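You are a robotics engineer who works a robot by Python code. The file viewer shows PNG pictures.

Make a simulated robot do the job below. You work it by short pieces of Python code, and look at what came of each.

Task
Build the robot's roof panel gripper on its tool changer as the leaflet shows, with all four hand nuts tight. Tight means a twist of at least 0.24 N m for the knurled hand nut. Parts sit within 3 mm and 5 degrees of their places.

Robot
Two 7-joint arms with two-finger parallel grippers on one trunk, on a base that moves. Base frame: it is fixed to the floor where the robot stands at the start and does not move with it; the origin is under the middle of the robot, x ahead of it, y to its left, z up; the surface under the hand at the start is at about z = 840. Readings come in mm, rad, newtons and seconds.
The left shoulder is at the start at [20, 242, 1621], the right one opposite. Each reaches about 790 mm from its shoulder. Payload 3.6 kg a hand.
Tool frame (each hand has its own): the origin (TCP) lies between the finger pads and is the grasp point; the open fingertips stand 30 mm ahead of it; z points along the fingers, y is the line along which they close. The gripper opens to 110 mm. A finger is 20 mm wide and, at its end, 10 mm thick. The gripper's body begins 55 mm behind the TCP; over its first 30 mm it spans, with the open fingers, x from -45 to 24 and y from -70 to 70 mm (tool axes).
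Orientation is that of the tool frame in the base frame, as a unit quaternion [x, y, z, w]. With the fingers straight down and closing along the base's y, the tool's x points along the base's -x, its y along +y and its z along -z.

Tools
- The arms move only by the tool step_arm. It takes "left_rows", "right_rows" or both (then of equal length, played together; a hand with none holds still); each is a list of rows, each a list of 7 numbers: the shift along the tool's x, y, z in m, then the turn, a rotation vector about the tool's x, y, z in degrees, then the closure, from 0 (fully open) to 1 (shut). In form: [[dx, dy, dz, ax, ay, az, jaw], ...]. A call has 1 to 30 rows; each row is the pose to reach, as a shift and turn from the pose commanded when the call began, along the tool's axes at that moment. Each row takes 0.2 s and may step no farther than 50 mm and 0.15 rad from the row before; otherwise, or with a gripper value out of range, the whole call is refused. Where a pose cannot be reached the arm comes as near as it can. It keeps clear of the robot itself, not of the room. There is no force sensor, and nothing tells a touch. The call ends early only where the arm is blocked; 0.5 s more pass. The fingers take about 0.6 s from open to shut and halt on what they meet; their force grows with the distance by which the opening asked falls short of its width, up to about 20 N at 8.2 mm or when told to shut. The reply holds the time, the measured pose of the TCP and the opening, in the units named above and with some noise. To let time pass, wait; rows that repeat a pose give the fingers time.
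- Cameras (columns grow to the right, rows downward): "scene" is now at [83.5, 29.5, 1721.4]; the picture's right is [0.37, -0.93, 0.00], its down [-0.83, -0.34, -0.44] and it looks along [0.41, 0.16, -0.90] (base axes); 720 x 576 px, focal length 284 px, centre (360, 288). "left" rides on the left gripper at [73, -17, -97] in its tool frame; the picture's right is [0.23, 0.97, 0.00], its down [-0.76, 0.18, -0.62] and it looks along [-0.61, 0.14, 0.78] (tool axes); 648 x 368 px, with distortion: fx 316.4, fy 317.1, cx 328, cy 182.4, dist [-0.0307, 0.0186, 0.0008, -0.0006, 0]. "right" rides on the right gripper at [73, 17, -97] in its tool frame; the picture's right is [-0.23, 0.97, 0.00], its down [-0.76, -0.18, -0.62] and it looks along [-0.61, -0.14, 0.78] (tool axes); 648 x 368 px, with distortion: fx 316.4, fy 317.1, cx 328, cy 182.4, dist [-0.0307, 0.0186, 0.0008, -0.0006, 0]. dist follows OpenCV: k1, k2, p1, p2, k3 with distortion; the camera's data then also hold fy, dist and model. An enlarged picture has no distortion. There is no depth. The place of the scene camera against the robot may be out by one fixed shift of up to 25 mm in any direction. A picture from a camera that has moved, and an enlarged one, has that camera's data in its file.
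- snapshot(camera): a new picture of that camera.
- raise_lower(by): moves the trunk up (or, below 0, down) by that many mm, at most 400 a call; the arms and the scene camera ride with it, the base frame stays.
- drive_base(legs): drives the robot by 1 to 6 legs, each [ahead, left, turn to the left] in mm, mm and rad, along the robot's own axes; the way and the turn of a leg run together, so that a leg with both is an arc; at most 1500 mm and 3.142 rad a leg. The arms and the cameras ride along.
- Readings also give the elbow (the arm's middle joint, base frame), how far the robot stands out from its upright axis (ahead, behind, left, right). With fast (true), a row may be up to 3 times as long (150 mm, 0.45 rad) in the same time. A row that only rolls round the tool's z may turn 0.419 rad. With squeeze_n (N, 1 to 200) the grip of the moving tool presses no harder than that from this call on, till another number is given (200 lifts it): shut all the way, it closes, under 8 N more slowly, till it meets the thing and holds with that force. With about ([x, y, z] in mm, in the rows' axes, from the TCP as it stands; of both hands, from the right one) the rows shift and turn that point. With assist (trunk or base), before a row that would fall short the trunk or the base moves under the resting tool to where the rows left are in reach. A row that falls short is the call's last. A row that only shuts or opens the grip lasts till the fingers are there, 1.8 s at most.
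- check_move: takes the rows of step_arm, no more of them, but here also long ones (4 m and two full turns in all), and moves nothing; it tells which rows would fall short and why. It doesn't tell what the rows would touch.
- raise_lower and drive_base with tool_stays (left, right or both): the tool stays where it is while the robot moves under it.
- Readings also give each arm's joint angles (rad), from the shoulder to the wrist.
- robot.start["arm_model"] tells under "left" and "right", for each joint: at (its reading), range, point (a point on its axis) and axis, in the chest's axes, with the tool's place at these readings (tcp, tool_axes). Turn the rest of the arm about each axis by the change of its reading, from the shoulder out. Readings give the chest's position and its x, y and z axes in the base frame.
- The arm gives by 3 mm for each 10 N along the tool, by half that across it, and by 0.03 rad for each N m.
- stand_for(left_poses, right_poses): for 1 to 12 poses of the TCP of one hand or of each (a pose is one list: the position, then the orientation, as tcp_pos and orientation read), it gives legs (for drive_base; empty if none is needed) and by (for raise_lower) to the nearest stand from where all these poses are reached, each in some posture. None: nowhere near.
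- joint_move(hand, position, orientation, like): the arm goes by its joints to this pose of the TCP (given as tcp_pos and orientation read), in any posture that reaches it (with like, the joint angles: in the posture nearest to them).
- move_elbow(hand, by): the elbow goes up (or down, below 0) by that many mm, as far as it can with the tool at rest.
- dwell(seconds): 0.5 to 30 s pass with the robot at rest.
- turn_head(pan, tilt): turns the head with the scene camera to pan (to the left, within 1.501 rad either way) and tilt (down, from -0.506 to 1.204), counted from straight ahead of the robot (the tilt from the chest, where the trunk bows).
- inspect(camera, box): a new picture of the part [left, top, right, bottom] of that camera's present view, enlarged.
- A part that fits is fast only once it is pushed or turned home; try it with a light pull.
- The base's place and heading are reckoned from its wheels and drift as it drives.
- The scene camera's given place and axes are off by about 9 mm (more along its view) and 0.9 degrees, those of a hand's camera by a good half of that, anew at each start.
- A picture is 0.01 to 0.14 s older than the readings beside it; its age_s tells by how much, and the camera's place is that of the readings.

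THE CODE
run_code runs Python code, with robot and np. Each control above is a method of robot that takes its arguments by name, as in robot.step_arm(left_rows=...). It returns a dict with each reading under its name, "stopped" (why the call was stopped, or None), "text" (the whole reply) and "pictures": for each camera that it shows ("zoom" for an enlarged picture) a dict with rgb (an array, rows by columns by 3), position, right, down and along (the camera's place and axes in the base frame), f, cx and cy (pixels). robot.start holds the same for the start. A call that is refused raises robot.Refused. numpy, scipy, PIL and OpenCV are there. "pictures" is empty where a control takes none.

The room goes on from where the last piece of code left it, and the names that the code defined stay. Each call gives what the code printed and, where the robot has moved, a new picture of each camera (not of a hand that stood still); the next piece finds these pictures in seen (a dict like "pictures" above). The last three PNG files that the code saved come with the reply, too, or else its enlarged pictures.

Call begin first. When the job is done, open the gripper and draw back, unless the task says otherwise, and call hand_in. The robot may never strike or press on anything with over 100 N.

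Request:
begin()

```text
The code runs in /workdir/runs/start0.
t: 0.0
left_tcp_pos: [367.9, 435.9, 1123.6]
left_orientation: [0.0, 1.0, 0.001, 0.0]
left_gripper_width: 109.8
left_joint angles: [0.129, 0.476, 0.037, 1.368, 1.059, -1.864, 0.468]
left_elbow: [84.0, 384.5, 1353.0]
right_tcp_pos: [390.1, -242.7, 1156.7]
right_orientation: [0.0, 1.0, -0.001, 0.0]
right_gripper_width: 109.9
right_joint angles: [0.178, -0.11, 0.115, 1.604, 0.649, -2.206, 0.66]
right_elbow: [103.7, -210.8, 1318.1]
trunk travel left (down, up): [-734.0, 29.0]
robot x, y, heading: [0.9, 1.9, 0.0]
stands out: [448.0, 270.0, 505.0, 312.0]
chest position: [0.8, -0.6, 1620.0]
chest axes: [[1.0, 0.0, -0.0005], [0.0, 1.0, -0.0001], [0.0005, 0.0001, 1.0]]
head pan, tilt: [0.382, 1.115]
at 0 s; pictures: scene, right, left
```

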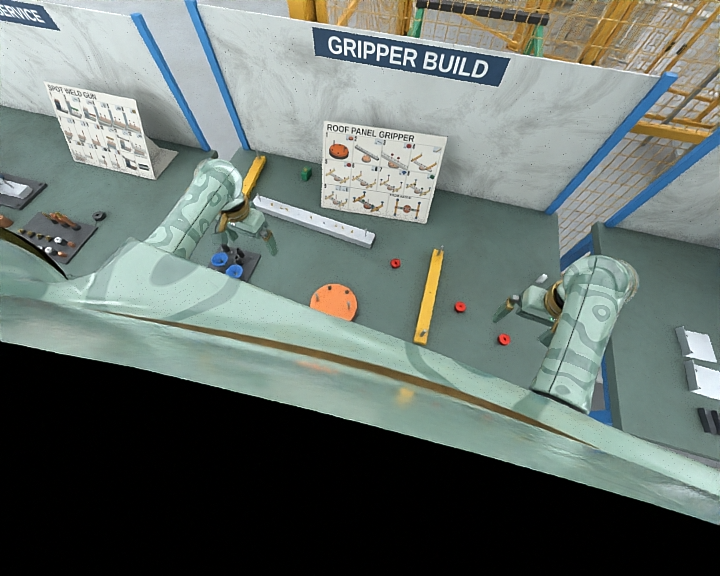

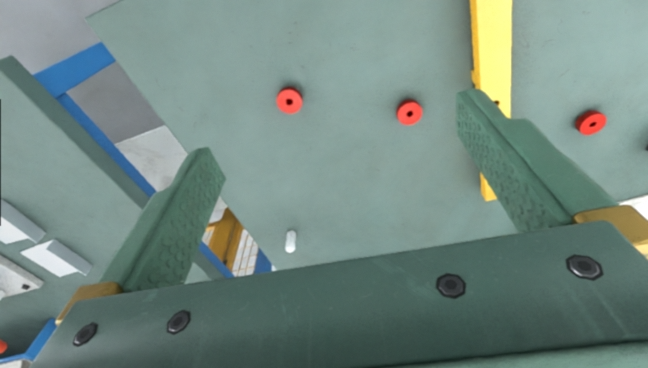

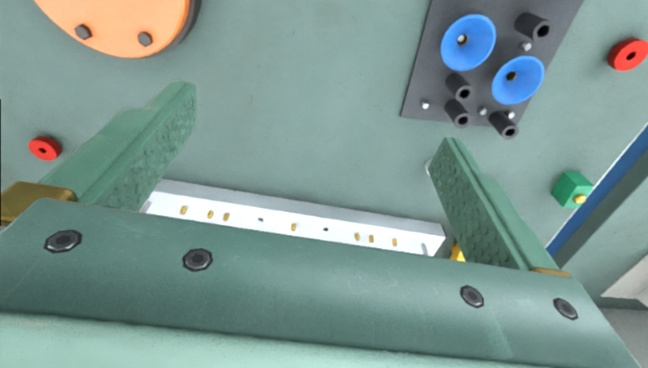

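```python
from PIL import Image
import os
print(os.getcwd())
r=robot.inspect(camera="scene", box=[315,110,455,230])
print(r['text'])
print(r['pictures'].keys())
z=r['pictures']['zoom']
print({k:(v.shape if k=='rgb' else v) for k,v in z.items()})
print(robot.start.keys())
print(robot.start['arm_model'])
```

```text
/workdir/runs/start0
4.80 times; it has an f, cx and cy of its own
dict_keys(['zoom'])
{'position': array([  83.5,   29.5, 1721.4]), 'right': array([ 0.3733, -0.9277,  0.    ]), 'down': array([-0.8335, -0.3354, -0.4391]), 'along': array([ 0.4073,  0.1639, -0.8984]), 'f': 1363.5, 'cx': 240.0, 'cy': 854.4, 'age_s': 0.055, 'rgb': (576, 720, 3)}
dict_keys(['stopped', 'text', 't', 'left_tcp_pos', 'left_orientation', 'left_gripper_width', 'left_joint angles', 'left_elbow', 'right_tcp_pos', 'right_orientation', 'right_gripper_width', 'right_joint angles', 'right_elbow', 'trunk travel left (down, up)', 'robot x, y, heading', 'stands out', 'chest position', 'chest axes', 'head pan, tilt', 'pictures', 'arm_model'])
{'left': {'at': [0.12985, 0.47735, 0.03752, 1.36851, 1.05994, -1.86401, 0.46792], 'range': [[-1.15192, 2.96706], [-0.40143, 2.56563], [-2.56563, 2.56563], [0.03491, 2.51327], [-2.86234, 2.86234], [-2.86234, 2.86234], [-3.00197, 3.00197]], 'point': [[19.5, 173.5, 0.3], [19.5, 241.5, 0.3], [30.3, 284.5, -82.1], [84.3, 385.9, -270.2], [173.2, 410.3, -299.3], [367.4, 434.7, -305.8], [367.5, 434.8, -360.8]], 'axis': [[0.0, -1.0, -0.0001], [0.9915, 0.0, 0.1298], [-0.1153, -0.4595, 0.8807], [0.0967, -0.8876, -0.4504], [-0.9916, -0.1249, 0.0331], [-0.3904, -0.7732, 0.4998], [-0.0003, -0.0003, 1.0]], 'slides': [False, False, False, False, False, False, False], 'tcp': [367.5, 434.8, -495.8], 'tool_axes': [[-1.0, -0.0004, -0.0003], [-0.0004, 1.0, 0.0003], [0.0003, 0.0003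, -1.0]]}, 'right': {'at': [0.17715, -0.11065, 0.11589, 1.60361, 0.64961, -2.20662, 0.65956], 'range': [[-1.15192, 2.96706], [-0.40143, 2.56563], [-2.56563, 2.56563], [0.03491, 2.51327], [-2.86234, 2.86234], [-2.86234, 2.86234], [-3.00197, 3.00197]], 'point': [[19.5, -173.9, 0.2], [19.5, -241.9, 0.2], [36.0, -231.6, -91.3], [102.9, -210.8, -300.2], [198.7, -218.6, -310.6], [389.3, -241.8, -272.5], [389.3, -241.8, -327.5]], 'axis': [[0.0, -1.0, -0.0001], [-0.9843, 0.0, -0.1766], [0.1755, 0.1105, -0.9783], [-0.0945, -0.9872, -0.1284], [0.9736, -0.1186, 0.1948], [0.5305, -0.6842, -0.5004], [-0.0002, 0.0002, -1.0]], 'slides': [False, False, False, False, False, False, False], 'tcp': [389.3, -241.8, -462.5], 'tool_axes': [[-1.0, 0.0, 0.0002], [-0.0001, 1.0, 0.0002], [-0.0002, 0.0002, -1.0]]}}
at 0 s; pictures: 002_zoom.png
```

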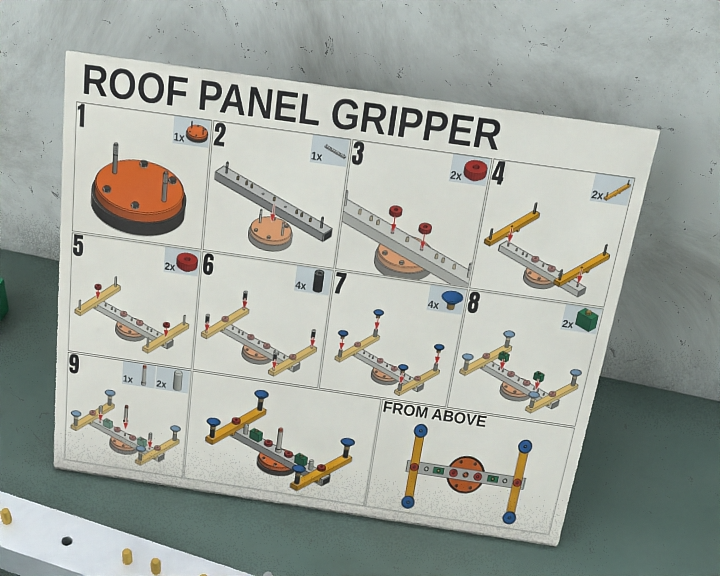

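```python
import cv2
def save(img,name,scale=1):
    im=Image.fromarray(img)
    if scale!=1: im=im.resize((int(im.width*scale),int(im.height*scale)),Image.LANCZOS)
    im.save(name)
def zoom(cam,box,name=None,scale=1):
    r=robot.inspect(camera=cam,box=[int(b) for b in box]); z=r['pictures']['zoom']
    if name: save(z['rgb'],name,scale)
    return z
z1=zoom('scene',[322,128,392,184],'a.png',1.5)
z2=zoom('scene',[378,135,448,191],'b.png',1.5)
z3=zoom('scene',[318,170,388,226],'c.png',1.5)
```

```text
at 0 s; pictures: a.png, b.png, c.png
```

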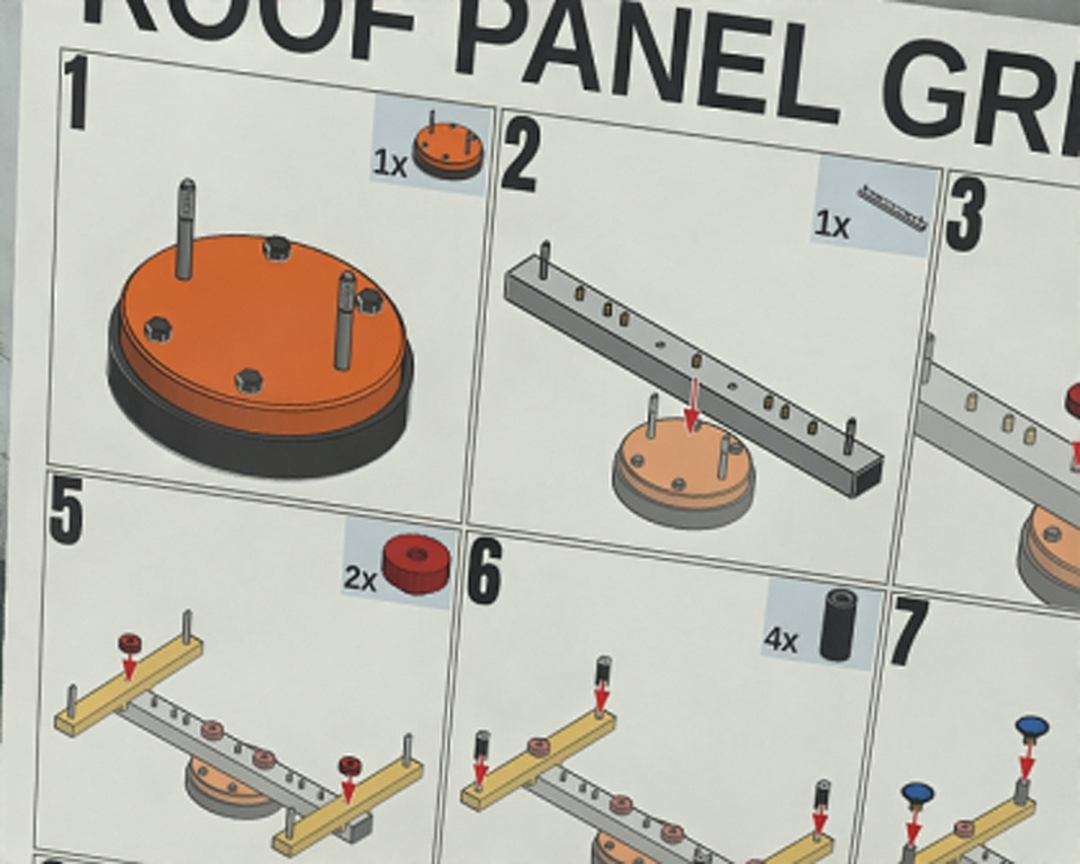

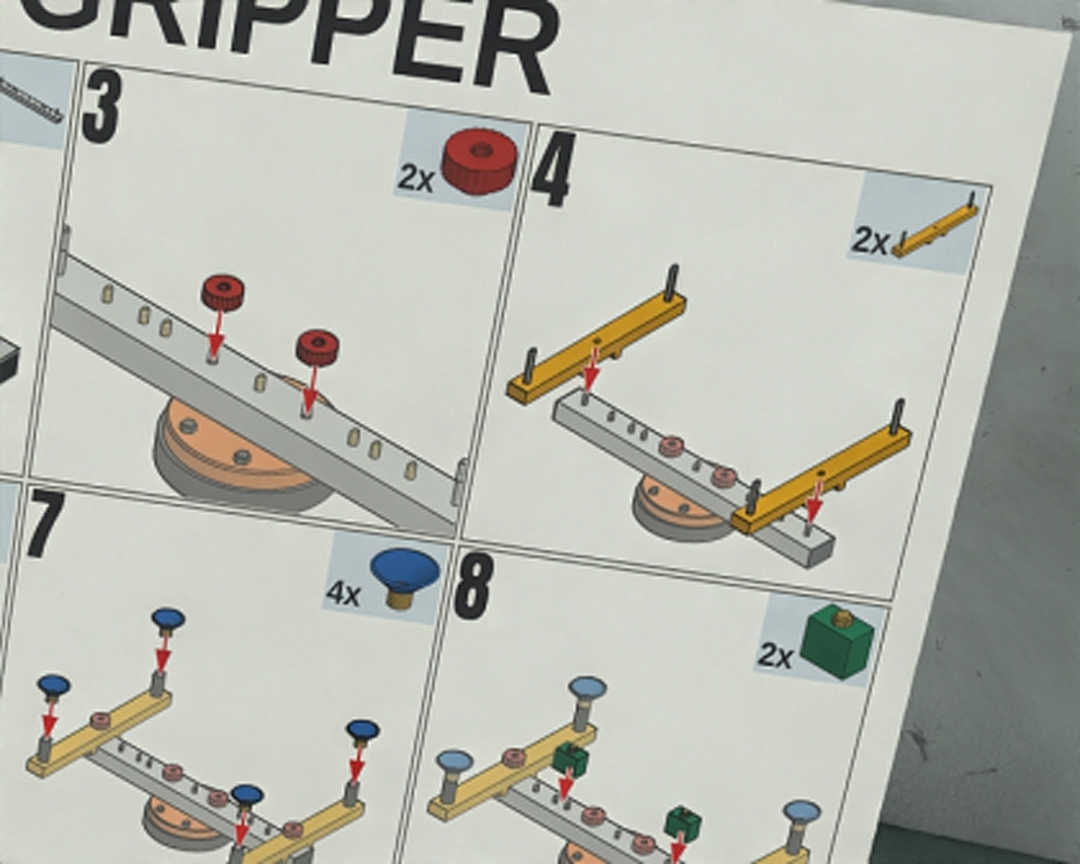

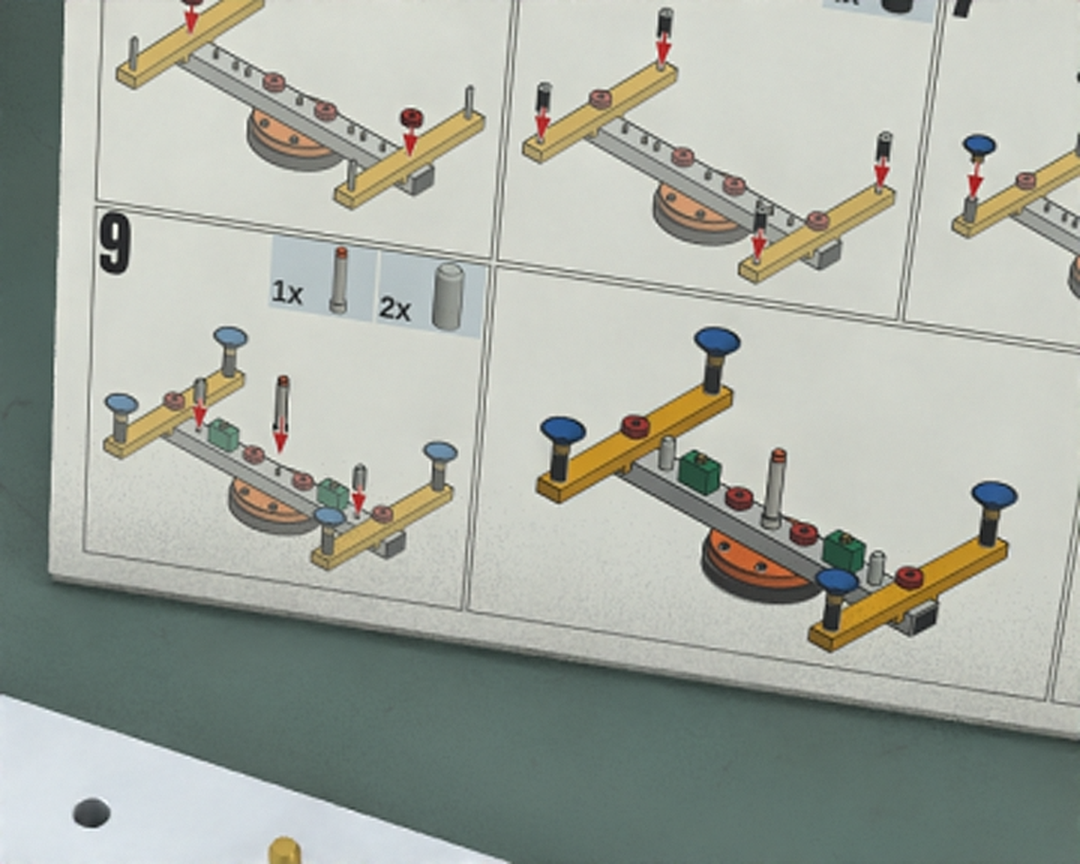

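```python
z1=zoom('scene',[380,185,440,233],'a.png',1.5)
z2=zoom('scene',[170,130,390,306],'b.png',1.5)
z3=zoom('scene',[290,200,560,416],'c.png',1.5)
```

```text
at 0 s; pictures: a.png, b.png, c.png
```

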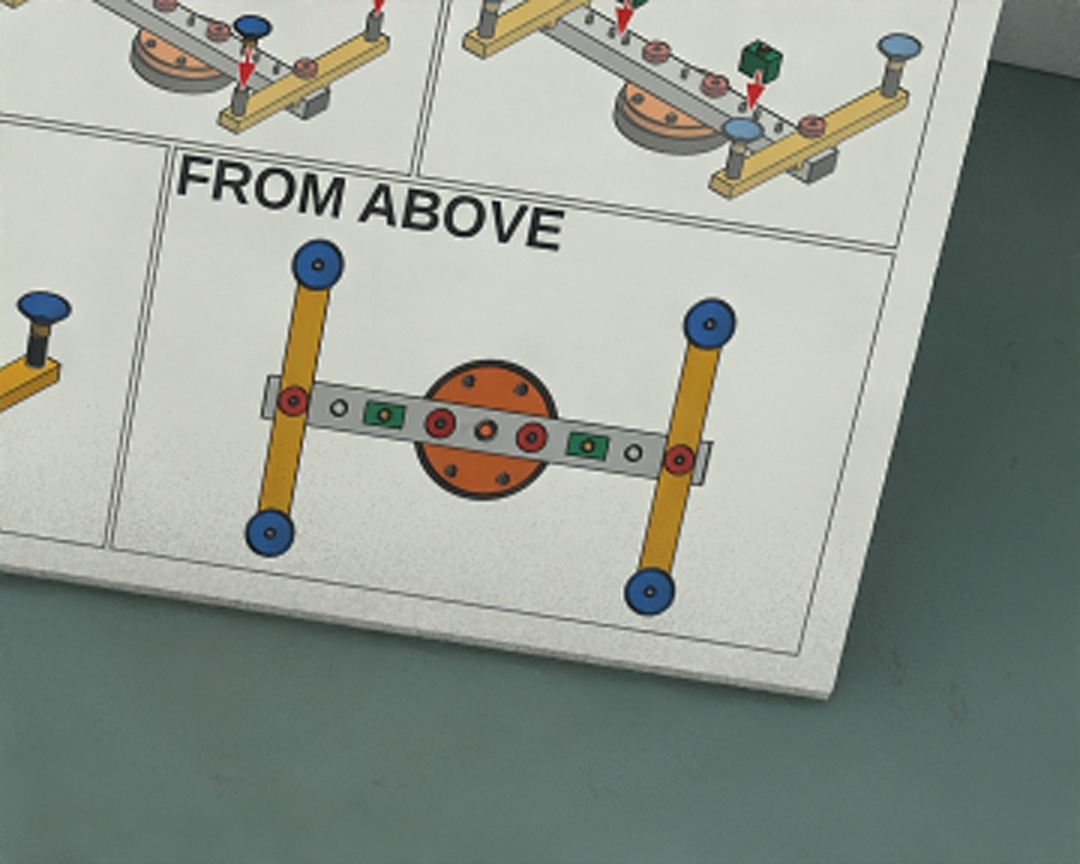

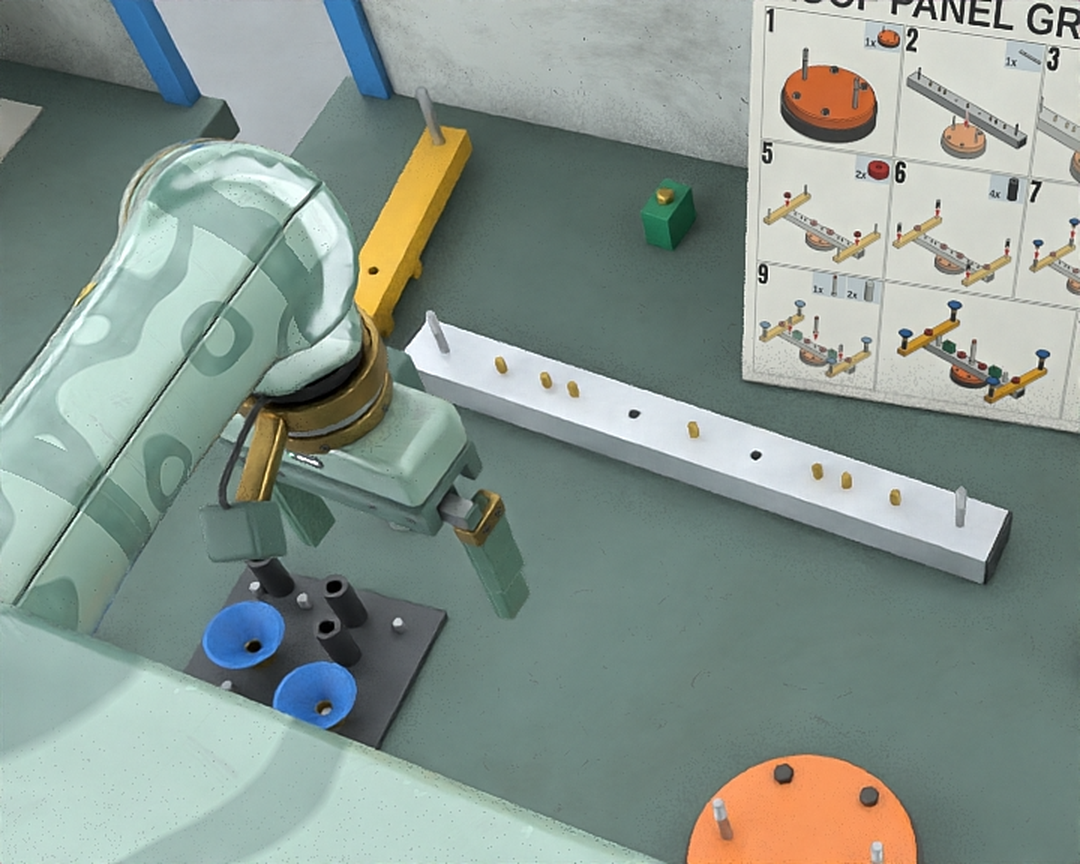

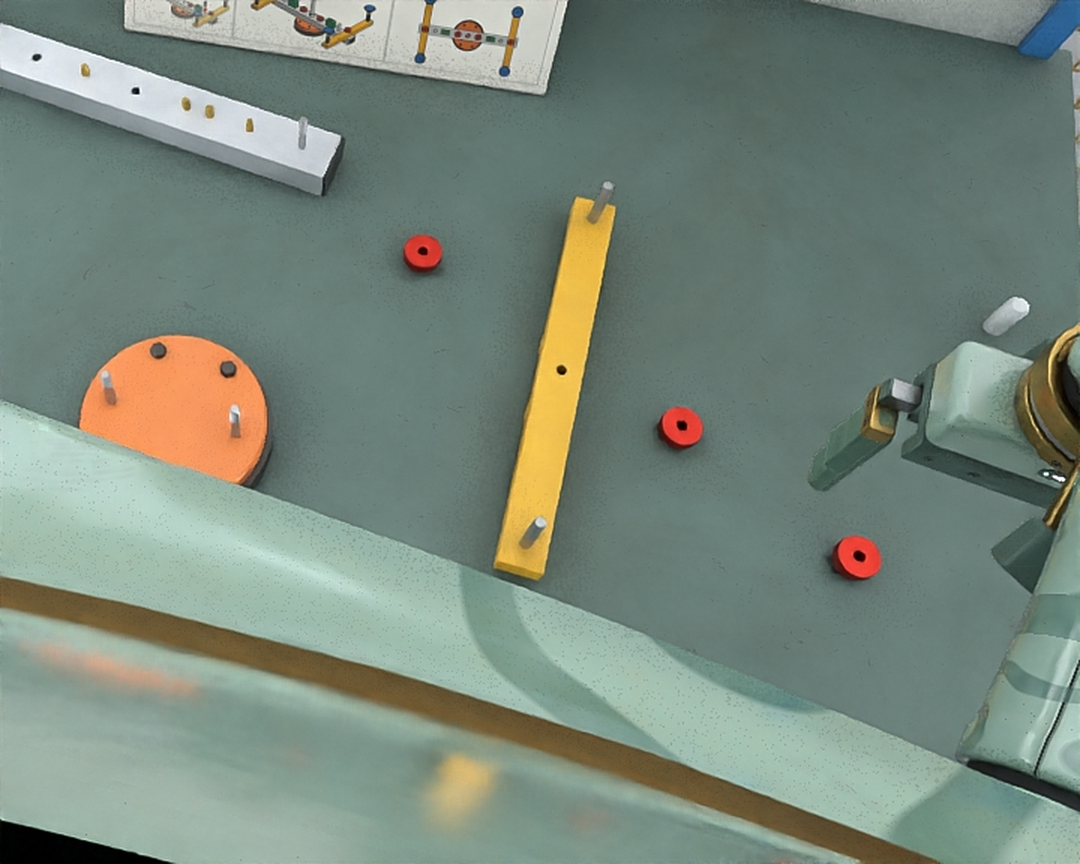

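```python
from scipy.spatial.transform import Rotation as Rot
import time, pickle
np.set_printoptions(precision=2,suppress=True,linewidth=160)
def camR(p): return np.array([p['right'],p['down'],p['along']],float).T
def ray(p,u,v):
    if 'dist' in p and p['dist'] is not None:
        K=np.array([[p['f'],0,p['cx']],[0,p.get('fy',p['f']),p['cy']],[0,0,1.]])
        xy=cv2.undistortPoints(np.array([[[u,v]]],float),K,np.array(p['dist'],float))[0,0]
    else: xy=[(u-p['cx'])/p['f'],(v-p['cy'])/p.get('fy',p['f'])]
    d=camR(p)@np.array([xy[0],xy[1],1.]); return np.array(p['position'],float),d/np.linalg.norm(d)
def hit(p,u,v,z):
    o,d=ray(p,u,v); return o+d*(z-o[2])/d[2]
S=robot.start['pictures']['scene']
print({k:(v.shape if k=='rgb' else v) for k,v in robot.start['pictures']['left'].items()})
for n,(u,v,z) in dict(plate=(333,303,875),nut1=(395,263,855),nut2=(460,307,855),nut3=(504,339,855),yA=(440,251,860),yB=(421,343,860),beamL=(256,200,870),beamR=(374,238,870),green=(306,172,870),y2far=(261,156,860),tray=(232,265,850),leafL=(321,207,840),leafR=(427,223,840),leafTL=(325,121,1100),pin=(540,281,850),wallR=(555,213,840),wallL=(243,150,840)).items():
    print(n,hit(S,u,v,z))
L=robot.start['pictures']['left']
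for n,(u,v,z) in dict(nut4=(628,54,855),green2=(573,190,860),cupA=(468,41,880),cupB=(518,79,880),trayc=(402,117,845),nut1=(44,147,855)).items():
    print(n,hit(L,u,v,z))
R_=robot.start['pictures']['right']
for n,(u,v,z) in dict(nut3=(290,100,855),nut2=(410,112,855),nut1=(591,122,855),pin=(291,238,840)).items():
    print(n,hit(R_,u,v,z))
r=robot.dwell(seconds=0.5); print(r['text']); print({k:v for k,v in r.items() if k!='text'})
```

```text
{'position': array([ 295.6,  418.6, 1221.4]), 'right': array([-0.23,  0.97,  0.  ]), 'down': array([0.76, 0.18, 0.62]), 'along': array([ 0.61,  0.14, -0.78]), 'f': 316.4, 'cx': 328.0, 'cy': 182.4, 'fy': 317.1, 'dist': array([-0.03,  0.02,  0.  , -0.  ,  0.  ]), 'model': 'radial', 'age_s': 0.052, 'rgb': (368, 648, 3)}
plate [384.57 244.74 875.  ]
nut1 [614.2  109.24 855.  ]
nut2 [ 534.51 -143.33  855.  ]
nut3 [ 479.71 -295.46  855.  ]
yA [719.37 -25.44 860.  ]
yB [369.14 -58.29 860.  ]
beamL [674.07 707.81 870.  ]
beamR [676.99 213.25 870.  ]
green [884.65 594.46 870.  ]
y2far [907.81 827.17 860.  ]
tray [393.13 644.56 850.  ]
leafL [760.27 470.51 840.  ]
leafR [841.29  53.64 840.  ]
leafTL [ 909.65  490.82 1100.  ]
pin [ 735.74 -378.53  850.  ]
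wallR [1078.76 -403.39  840.  ]
wallL [930.58 941.47 840.  ]
nut4 [322.63 773.69 855.  ]
green2 [506.77 847.89 860.  ]
cupA [347.85 578.55 880.  ]
cupB [371.06 652.17 880.  ]
trayc [459.54 556.59 845.  ]
nut1 [607.65  91.14 855.  ]
nut3 [ 476.83 -314.31  855.  ]
nut2 [ 530.87 -158.72  855.  ]
nut1 [603.63  91.39 855.  ]
pin [ 755.25 -401.08  840.  ]
t: 0.5
left_tcp_pos: [368.0, 435.9, 1123.7]
left_orientation: [0.0, 1.0, 0.001, 0.0]
left_gripper_width: 109.8
left_joint angles: [0.131, 0.478, 0.037, 1.368, 1.059, -1.864, 0.468]
left_elbow: [84.0, 384.5, 1353.0]
right_tcp_pos: [390.0, -242.7, 1156.6]
right_orientation: [0.0, 1.0, -0.001, 0.0]
right_gripper_width: 109.9
right_joint angles: [0.176, -0.11, 0.115, 1.604, 0.649, -2.206, 0.66]
right_elbow: [103.7, -210.8, 1318.1]
trunk travel left (down, up): [-734.0, 29.0]
robot x, y, heading: [0.9, 1.9, 0.0]
stands out: [448.0, 270.0, 505.0, 311.0]
chest position: [0.8, -0.6, 1620.0]
chest axes: [[1.0, 0.0, -0.0005], [0.0, 1.0, -0.0001], [0.0005, 0.0001, 1.0]]
head pan, tilt: [0.382, 1.115]
{'stopped': None, 't': 0.5, 'left_tcp_pos': [368.0, 435.9, 1123.7], 'left_orientation': [0.0, 1.0, 0.001, 0.0], 'left_gripper_width': 109.8, 'left_joint angles': [0.131, 0.478, 0.037, 1.368, 1.059, -1.864, 0.468], 'left_elbow': [84.0, 384.5, 1353.0], 'right_tcp_pos': [390.0, -242.7, 1156.6], 'right_orientation': [0.0, 1.0, -0.001, 0.0], 'right_gripper_width': 109.9, 'right_joint angles': [0.176, -0.11, 0.115, 1.604, 0.649, -2.206, 0.66], 'right_elbow': [103.7, -210.8, 1318.1], 'trunk travel left (down, up)': [-734.0, 29.0], 'robot x, y, heading': [0.9, 1.9, 0.0], 'stands out': [448.0, 270.0, 505.0, 311.0], 'chest position': [0.8, -0.6, 1620.0], 'chest axes': [[1.0, 0.0, -0.0005], [0.0, 1.0, -0.0001], [0.0005, 0.0001, 1.0]], 'head pan, tilt':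 [0.382, 1.115], 'pictures': {}}
at 1 s; pictures: scene
```

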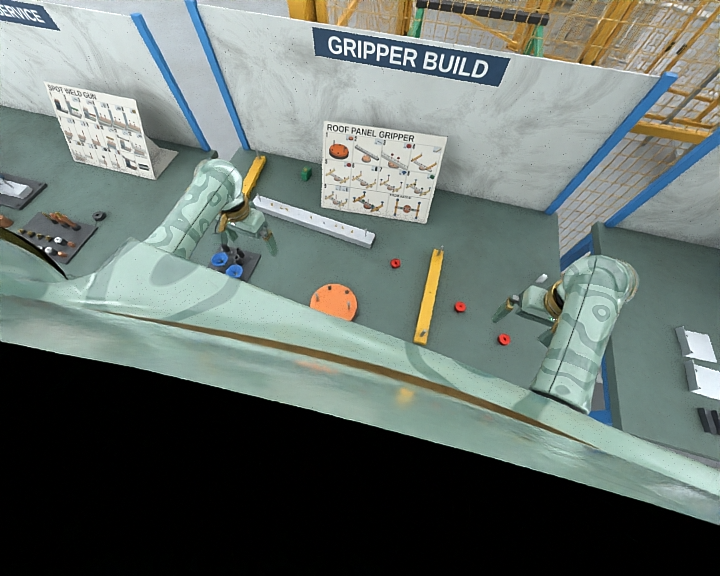

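```python
ST={}
CMD={}
JAW={'left':0.0,'right':0.0}
def upd(r):
    for k,v in r.items():
        if k not in('pictures','text'): ST[k]=v
    return r
upd(r)
def meas(h): return np.array(ST[h+'_tcp_pos'],float),Rot.from_quat(ST[h+'_orientation']).as_matrix()
def sync(h): CMD[h]=meas(h)
for h in('left','right'): sync(h)
R0=np.diag([-1.,1,-1])
def Rz(a): return Rot.from_euler('z',a,degrees=True).as_matrix()
def Ry(a): return Rot.from_euler('y',a,degrees=True).as_matrix()
def Rx(a): return Rot.from_euler('x',a,degrees=True).as_matrix()
def down(yaw=0,pitch=0):
    # yaw: turn about base z; pitch>0: fingers lean away from camera side (forward for yaw 0)
    return Rz(yaw)@Ry(-pitch)@R0
def yawof(R): return np.degrees(np.arctan2(-R[0,1],R[1,1]))
def tiltof(R): return np.degrees(np.arccos(np.clip(-R[2,2],-1,1)))
def show(h):
    p,R=meas(h); print(h,'pos',p,'yaw %.2f'%yawof(R),'zax',np.round(R[:,2],3).tolist(),'w',ST[h+'_gripper_width'],'q',ST[h+'_joint angles'],'t',ST['t'],'stop',ST['stopped'])
def path(p0,R0_,p1,R1,v=40,w=7.5,ease=True):
    d=np.linalg.norm(p1-p0); rv=Rot.from_matrix(R0_.T@R1).as_rotvec(); a=np.degrees(np.linalg.norm(rv))
    m=max(d/v,a/w,1e-6)
    if ease and m>1.0:
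        n=int(np.ceil(m))+1
        wts=np.ones(n); wts[0]=.5; wts[-1]=.5
        s=np.cumsum(wts)/wts.sum()
    else:
        n=int(np.ceil(m)); s=np.arange(1,n+1)/n
    return [(p0+(p1-p0)*t,R0_@Rot.from_rotvec(rv*t).as_matrix()) for t in s]
def torows(h,poses,jaw):
    p0,Rc=CMD[h]; rows=[]
    for i,(p,R) in enumerate(poses):
        j=jaw[i] if isinstance(jaw,(list,np.ndarray)) else jaw
        rows.append([float(x) for x in list(Rc.T@(p-p0)/1000)+list(Rot.from_matrix(Rc.T@R).as_rotvec(degrees=True))+[j]])
    return rows
def play(h,poses,jaw=None,chunk=30,**kw):
    if jaw is None: jaw=JAW[h]
    i=0
    while i<len(poses):
        seg=[]
        for P in poses[i:i+chunk]:
            if Rot.from_matrix(CMD[h][1].T@P[1]).magnitude()>3.0: break
            seg.append(P)
        jw=jaw[i:i+len(seg)] if isinstance(jaw,(list,np.ndarray)) else jaw
        r=upd(robot.step_arm(**{h+'_rows':torows(h,seg,jw)},**kw))
        JAW[h]=jw[-1] if isinstance(jw,(list,np.ndarray)) else jw
        CMD[h]=(seg[-1][0].copy(),seg[-1][1].copy())
        if r['stopped']:
            print('STOPPED',r['stopped']); sync(h); return False
        i+=len(seg)
    return True
def goto(h,p=None,R=None,v=40,w=7.5,jaw=None,resync=True,via=None,**kw):
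    if resync: sync(h)
    p0,Rc=CMD[h]
    p=p0 if p is None else np.array(p,float); R=Rc if R is None else R
    poses=[]
    for (pv,Rv) in (via or [])+[(p,R)]:
        pv=np.array(pv,float); Rv=Rc if Rv is None else Rv
        poses+=path(p0,Rc,pv,Rv,v,w); p0,Rc=pv,Rv
    return play(h,poses,jaw,**kw)
def rel(h,d,v=40,**kw):
    return goto(h,CMD[h][0]+np.array(d,float),CMD[h][1],v=v,resync=False,**kw)
def grip(h,width=None,jaw=None,n=1,**kw):
    if jaw is None: jaw=float(np.clip(1-width/110.,0,1))
    return play(h,[CMD[h]]*n,jaw,**kw)
def check(h,p,R):
    sync(h); poses=path(*CMD[h],np.array(p,float),R,v=100,w=20)
    r=robot.check_move(**{h+'_rows':torows(h,poses,JAW[h])}); return r['text']
def snap(cam):
    r=robot.snapshot(camera=cam); return r['pictures'][cam]
p=snap('left')
np.set_printoptions(precision=5)
print({k:(v.shape if k=='rgb' else v) for k,v in p.items()})
np.set_printoptions(precision=2)
print(robot.snapshot(camera='left')['text'])
print(check('left',[380,300,1100],down(0,-20)))
print(check('left',[650,700,1100],down(0,-20)))
```

```text
{'position': array([ 295.6,  418.6, 1221.4]), 'right': array([-0.2265,  0.974 ,  0.0006]), 'down': array([0.7613, 0.1767, 0.6238]), 'along': array([ 0.6075,  0.1417, -0.7815]), 'f': 316.4, 'cx': 328.0, 'cy': 182.4, 'fy': 317.1, 'dist': array([-0.0307,  0.0186,  0.0008, -0.0006,  0.    ]), 'model': 'radial', 'age_s': 0.029, 'rgb': (368, 648, 3)}
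taken
every row is in reach
left hand would fall short: row 2, 3, 4, 5 (row 2: the arm is stretched; short by 41.0 mm and 0.035 rad; no clear posture reaches the last pose from here; it does with the base 212.0 mm ahead and 212.0 to the left and the trunk moved by -300.0; with assist the robot looks for a place from which the rows are in reach)
at 1 s; pictures: scene
```

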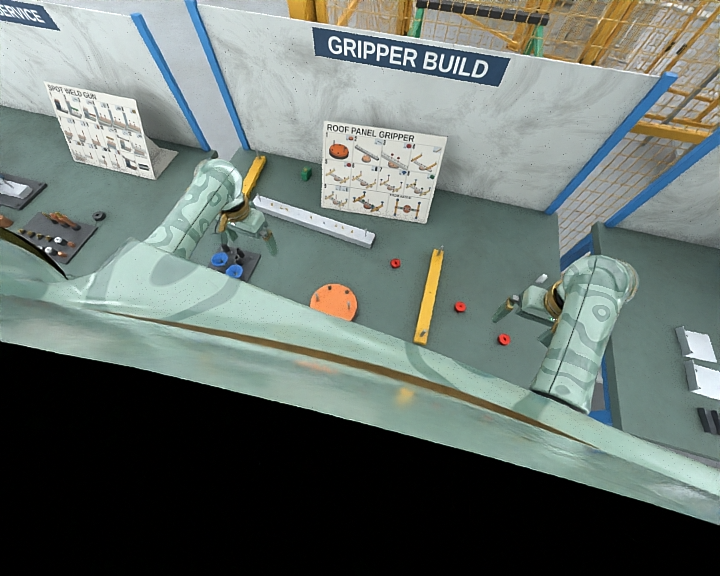

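```python
VIEWS=[]
def view(h,tag=''):
    p=snap(h); p['tcp']=meas(h); p['hand']=h; p['tag']=tag; p['base']=list(ST['robot x, y, heading']); VIEWS.append(p); return p
view('left','start'); view('right','start')
print(check('left',[300,436,1150],down(0,-30)))
goto('left',[300,436,1150],down(0,-30)); show('left')
p=view('left'); save(p['rgb'],'a.png',2)
```

```text
every row is in reach
left pos [ 298.5  435.6 1150.8] yaw 0.03 zax [-0.5, -0.002, -0.866] w 109.8 q [0.234, 0.492, -0.033, 1.251, 1.611, -2.747, 1.058] t 2.2 stop None
at 2 s; pictures: scene, left, a.png
```

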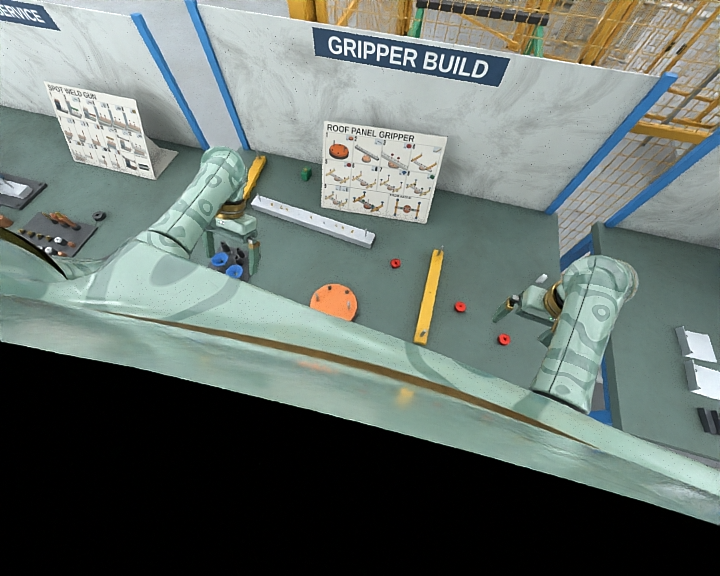

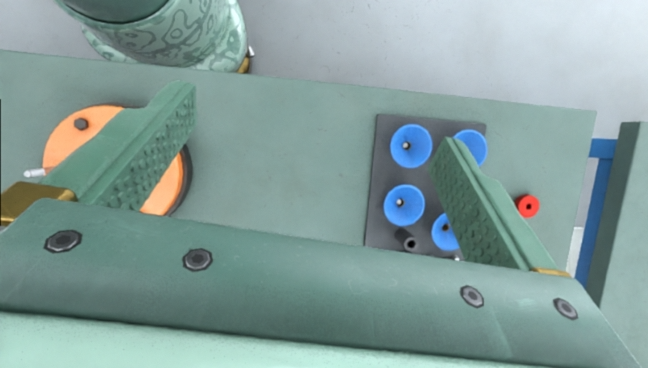

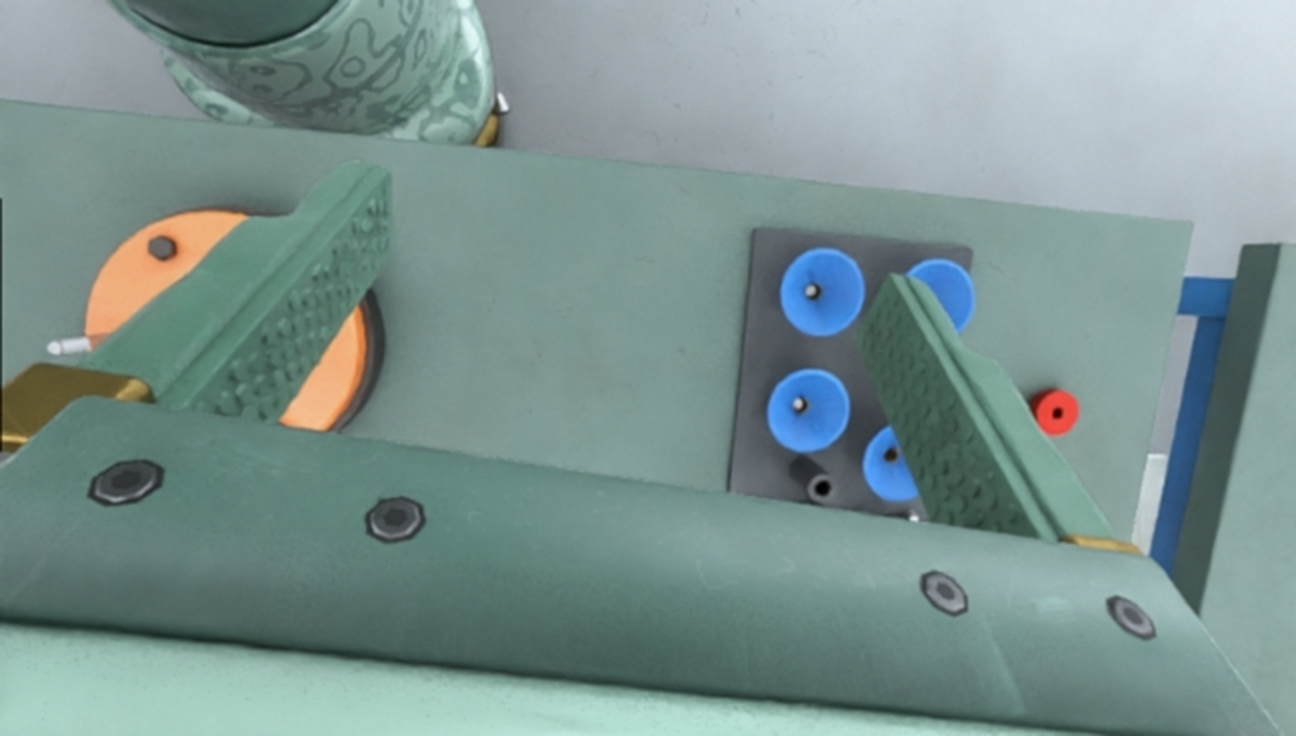

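```python
for n,(u,v,z) in dict(e1=(0,50,840),e2=(300,77,840),e3=(596,111,840),e4=(570,250,840),nut=(528,206,855),c1=(411,146,880),c2=(404,205,880),t1=(377,114,845),t2=(486,123,845)).items():
    print(n,hit(p,u,v,z))
def q(R): return [float(x) for x in Rot.from_matrix(R).as_quat()]
def pose(p,R): return [float(x) for x in p]+q(R)
for P in ([380,230,900],[670,450,870],[880,580,870],[750,800,870],[500,850,870],[320,770,860]):
    r=robot.stand_for(left_poses=[pose(P,down(0))]); print(P,r['text'])
for P in ([380,230,900],[755,-400,870],[540,-50,870]):
    r=robot.stand_for(right_poses=[pose(P,down(0))]); print(P,r['text'])
```

```text
e1 [259.17  65.6  840.  ]
e2 [213.27 416.07 840.  ]
e3 [163.27 857.12 840.  ]
e4 [379.45 886.47 840.  ]
nut [321.65 778.29 855.  ]
c1 [272.51 570.27 880.  ]
c2 [349.18 579.41 880.  ]
t1 [238.91 526.56 845.  ]
t2 [217.76 685.17 845.  ]
[380, 230, 900] legs: []
by: -200.0
[670, 450, 870] legs: [[75.0, 75.0, 0.0], [0.0, 0.0, -0.262]]
by: -500.0
[880, 580, 870] legs: None
by: None
[750, 800, 870] legs: [[75.0, 525.0, 0.0], [0.0, 0.0, -1.047]]
by: -400.0
[500, 850, 870] legs: [[150.0, 300.0, 0.0]]
by: -400.0
[320, 770, 860] legs: [[75.0, 75.0, 0.0]]
by: -500.0
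[380, 230, 900] legs: [[75.0, 75.0, 0.0]]
by: -400.0
[755, -400, 870] legs: [[150.0, -75.0, 0.0], [0.0, 0.0, 0.524]]
by: -400.0
[540, -50, 870] legs: [[75.0, 0.0, 0.0]]
by: -400.0
at 2 s; pictures: scene
```

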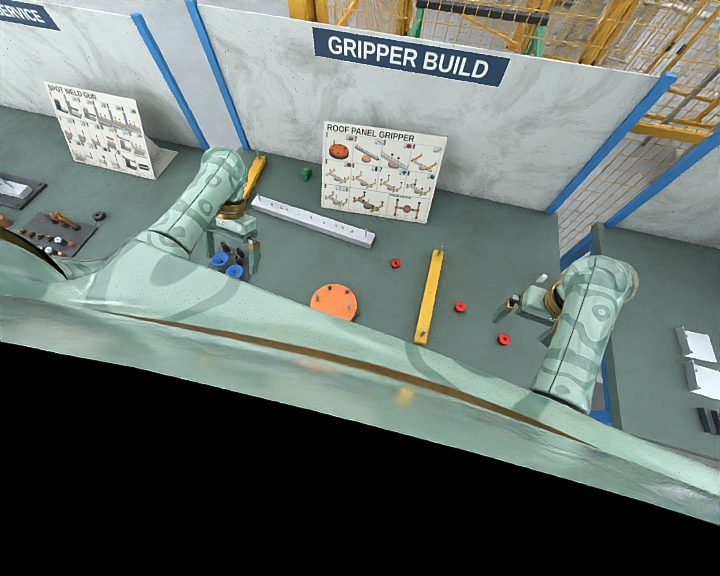

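```python
AM=robot.start['arm_model']
def fk_chest(h,qq,all=False):
    m=AM[h]; R=np.eye(3); t=np.zeros(3); pts=[]; axs=[]
    for i in range(7):
        a=np.array(m['axis'][i]); a=a/np.linalg.norm(a); c=np.array(m['point'][i])
        pts.append(R@c+t); axs.append(R@a)
        Ri=Rot.from_rotvec(a*(qq[i]-m['at'][i])).as_matrix()
        t=R@(c-Ri@c)+t; R=R@Ri
    p=R@np.array(m['tcp'])+t; Rt=R@np.array(m['tool_axes']).T
    return (p,Rt,np.array(pts),np.array(axs)) if all else (p,Rt)
def chest(): return np.array(ST['chest position']),np.array(ST['chest axes']).T
def fk(h,qq,ch=None):
    c,Rc=ch or chest(); p,R=fk_chest(h,qq); return c+Rc@p,Rc@R
print(fk('left',ST['left_joint angles']),meas('left'))
goto('left',[340,436,1150],down(0,0)); show('left')
r=upd(robot.raise_lower(by=-150,tool_stays='both')); print(r['text'])
```

```text
(array([ 299.06,  435.41, 1150.57]), array([[-0.86, -0.  , -0.5 ],
       [-0.  ,  1.  , -0.  ],
       [ 0.5 , -0.  , -0.86]])) (array([ 298.5,  435.6, 1150.8]), array([[-0.87, -0.  , -0.5 ],
       [ 0.  ,  1.  , -0.  ],
       [ 0.5 , -0.  , -0.87]]))
left pos [ 341.6  435.1 1148.9] yaw -0.00 zax [-0.002, 0.002, -1.0] w 109.8 q [0.021, 0.529, 0.068, 1.555, 1.171, -1.972, 0.581] t 3.7 stop None
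t: 4.4
left_tcp_pos: [341.2, 434.6, 1148.5]
left_orientation: [0.0, 1.0, 0.0, -0.001]
left_gripper_width: 109.8
left_joint angles: [0.019, 0.524, 0.08, 1.569, 1.178, -1.993, 0.588]
left_elbow: [55.1, 398.5, 1349.8]
right_tcp_pos: [390.2, -242.9, 1157.0]
right_orientation: [0.0, 1.0, -0.001, 0.001]
right_gripper_width: 109.9
right_joint angles: [0.18, -0.117, 0.122, 1.614, 0.651, -2.224, 0.661]
right_elbow: [105.5, -205.0, 1314.8]
right hand out of reach, approached as far as the arm can: row 1
trunk travel left (down, up): [-730.0, 33.0]
robot x, y, heading: [0.9, 1.9, 0.0]
stands out: [448.0, 270.0, 505.0, 312.0]
chest position: [1.0, -0.1, 1617.1]
chest axes: [[1.0, 0.0, -0.0006], [0.0, 1.0, -0.0001], [0.0006, 0.0001, 1.0]]
head pan, tilt: [0.382, 1.115]
at 4 s; pictures: scene, left
```

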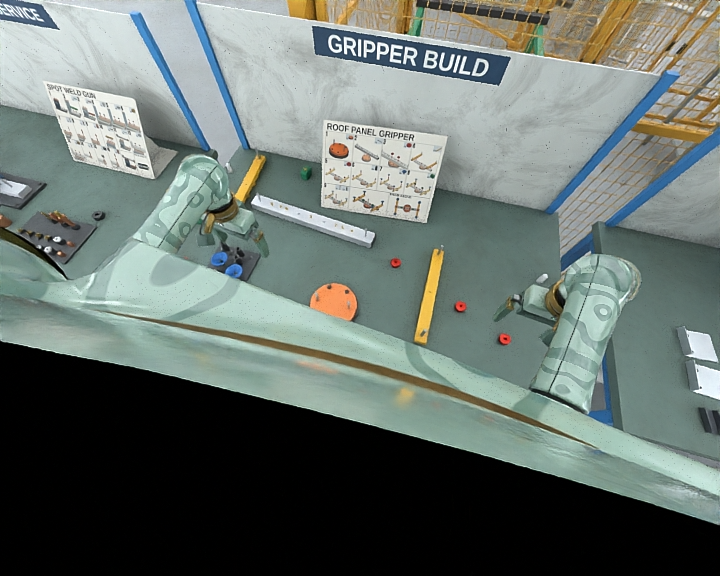

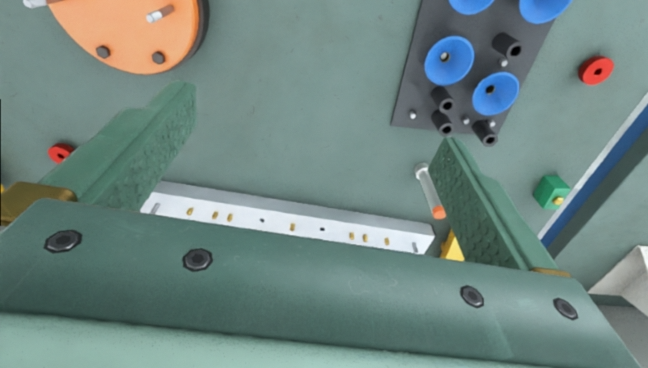

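```python
view('left','s2')
print(check('right',[400,-380,1130],down(0,0)))
goto('right',[400,-380,1130],down(0,0)); show('right')
r=upd(robot.raise_lower(by=-100,tool_stays='both')); print(r['text'])
```

```text
every row is in reach
right pos [ 400.3 -378.2 1128.3] yaw -0.00 zax [0.0, 0.0, -1.0] w 109.9 q [0.246, 0.157, 0.253, 1.37, 0.761, -2.025, 0.396] t 5.9 stop None
t: 8.1
left_tcp_pos: [341.2, 434.7, 1149.0]
left_orientation: [-0.001, 1.0, 0.001, -0.001]
left_gripper_width: 109.8
left_joint angles: [0.04, 0.665, 0.112, 1.826, 1.599, -2.4, 0.984]
left_elbow: [57.7, 435.0, 1272.5]
right_tcp_pos: [400.2, -377.9, 1128.4]
right_orientation: [0.0, 1.0, -0.001, 0.001]
right_gripper_width: 109.9
right_joint angles: [0.353, 0.003, 0.442, 1.662, 0.911, -2.602, 0.586]
right_elbow: [152.3, -254.0, 1231.9]
trunk travel left (down, up): [-630.0, 133.0]
robot x, y, heading: [0.9, 1.9, 0.0]
stands out: [457.0, 270.0, 507.0, 449.0]
chest position: [1.2, 0.7, 1517.4]
chest axes: [[1.0, 0.0, -0.0045], [0.0, 1.0, -0.0001], [0.0045, 0.0001, 1.0]]
head pan, tilt: [0.382, 1.115]
at 8 s; pictures: scene, right
```

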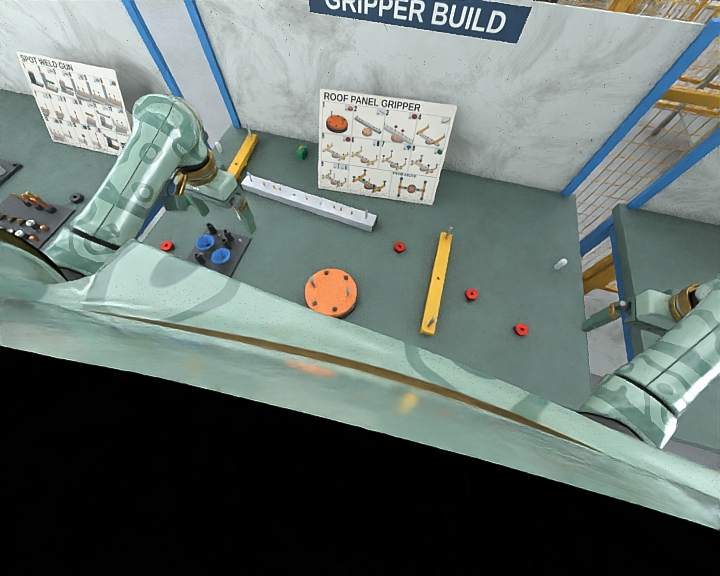

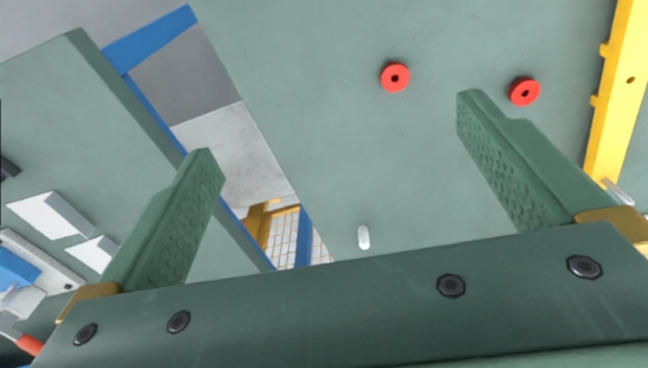

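```python
view('right','s2')
def ik(h,p,R,q0=None,ch=None,iters=150):
    c,Rc=ch or chest(); pt=Rc.T@(np.array(p,float)-c); Rt=Rc.T@R
    qq=np.array(q0 if q0 is not None else ST[h+'_joint angles'],float); rg=np.array(AM[h]['range'])
    for it in range(iters):
        pp,RR,pts,axs=fk_chest(h,qq,True)
        e=np.r_[(pt-pp)/300,Rot.from_matrix(Rt@RR.T).as_rotvec()]
        if np.linalg.norm(e)<1e-4: break
        J=np.vstack([np.cross(axs,pp-pts).T/300,axs.T])
        dq=J.T@np.linalg.solve(J@J.T+1e-3*np.eye(6),e); dq*=min(1,0.3/np.abs(dq).max())
        qq=np.clip(qq+dq,rg[:,0]+.02,rg[:,1]-.02)
    return qq,np.linalg.norm(e[:3])*300,np.degrees(np.linalg.norm(e[3:]))
print(check('left',[230,560,1130],down(-103,20)))
goto('left',[230,560,1130],down(-103,20)); show('left')
p=view('left','body'); save(p['rgb'][::-1,::-1],'a.png',2)
```

```text
every row is in reach
left pos [ 232.1  561.1 1130.5] yaw -103.08 zax [-0.075, -0.339, -0.938] w 109.8 q [-0.204, 0.761, 0.571, 1.438, 1.96, -2.429, -1.314] t 11.4 stop None
at 11 s; pictures: scene, left, a.png
```

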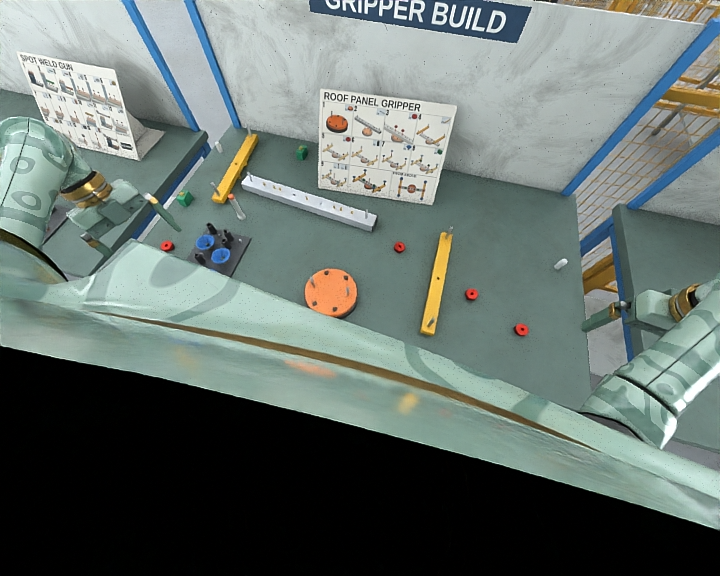

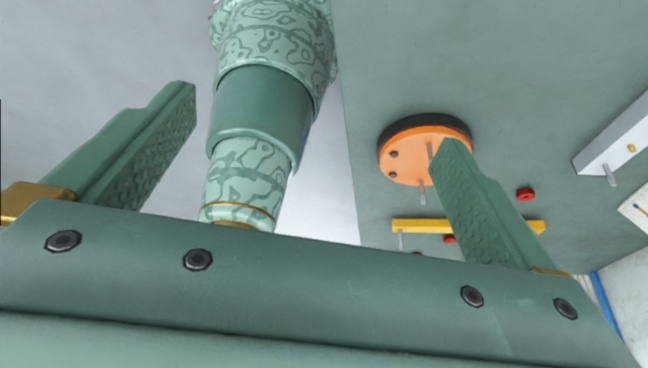

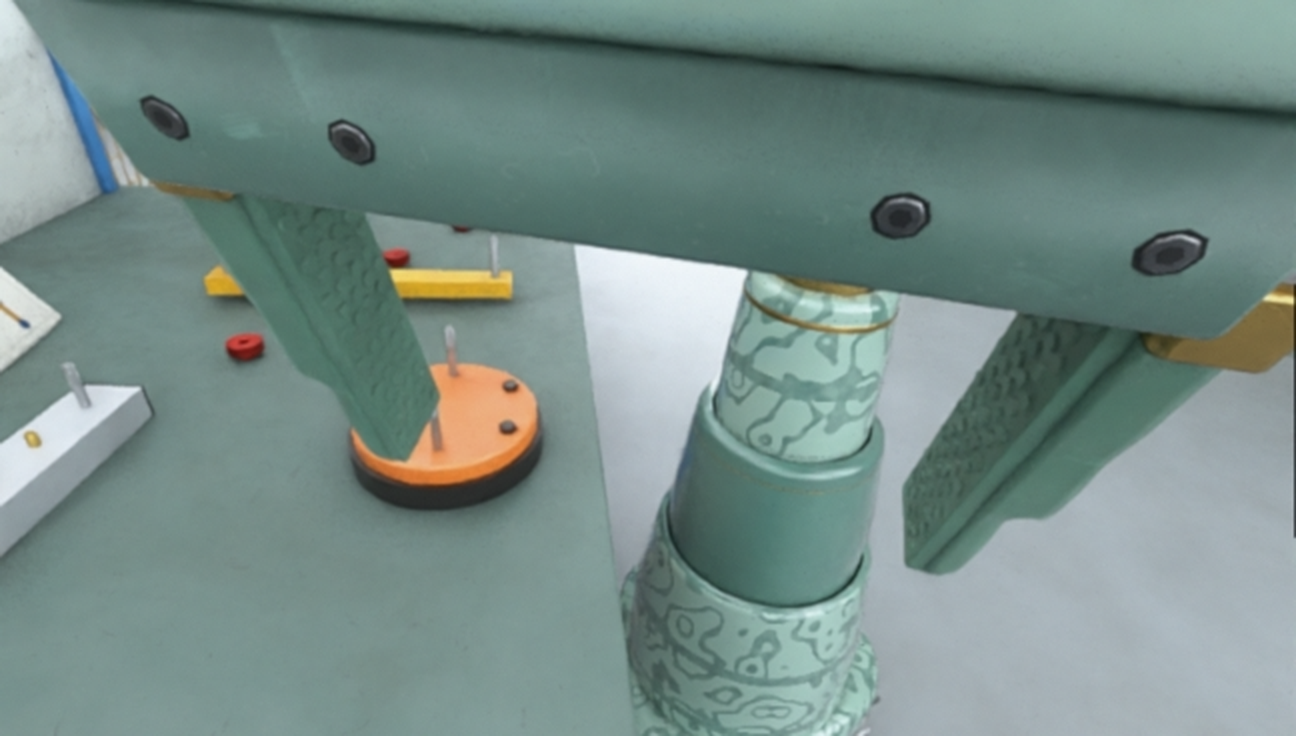

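```python
def hity(p,u,v,y):
    o,d=ray(p,u,v); return o+d*(y-o[1])/d[1]
for uv in [(275,225),(289,175),(297,170),(312,120),(316,115),(325,85),(207,150),(216,90),(200,210)]:
    print(uv,hity(p,*uv,30))
z=zoom('scene',[140,110,330,262],'a.png',1.5)
z=zoom('scene',[290,255,370,319],'b.png',1.5)
```

```text
(275, 225) [ 90.21  30.   923.04]
(289, 175) [102.66  30.   792.08]
(297, 170) [120.01  30.   776.53]
(312, 120) [139.8   30.   613.23]
(316, 115) [148.82  30.   594.44]
(325, 85) [163.77  30.   474.57]
(207, 150) [-117.02   30.    730.3 ]
(216, 90) [-152.18   30.    512.67]
(200, 210) [-85.71  30.   898.49]
at 11 s; pictures: a.png, b.png
```

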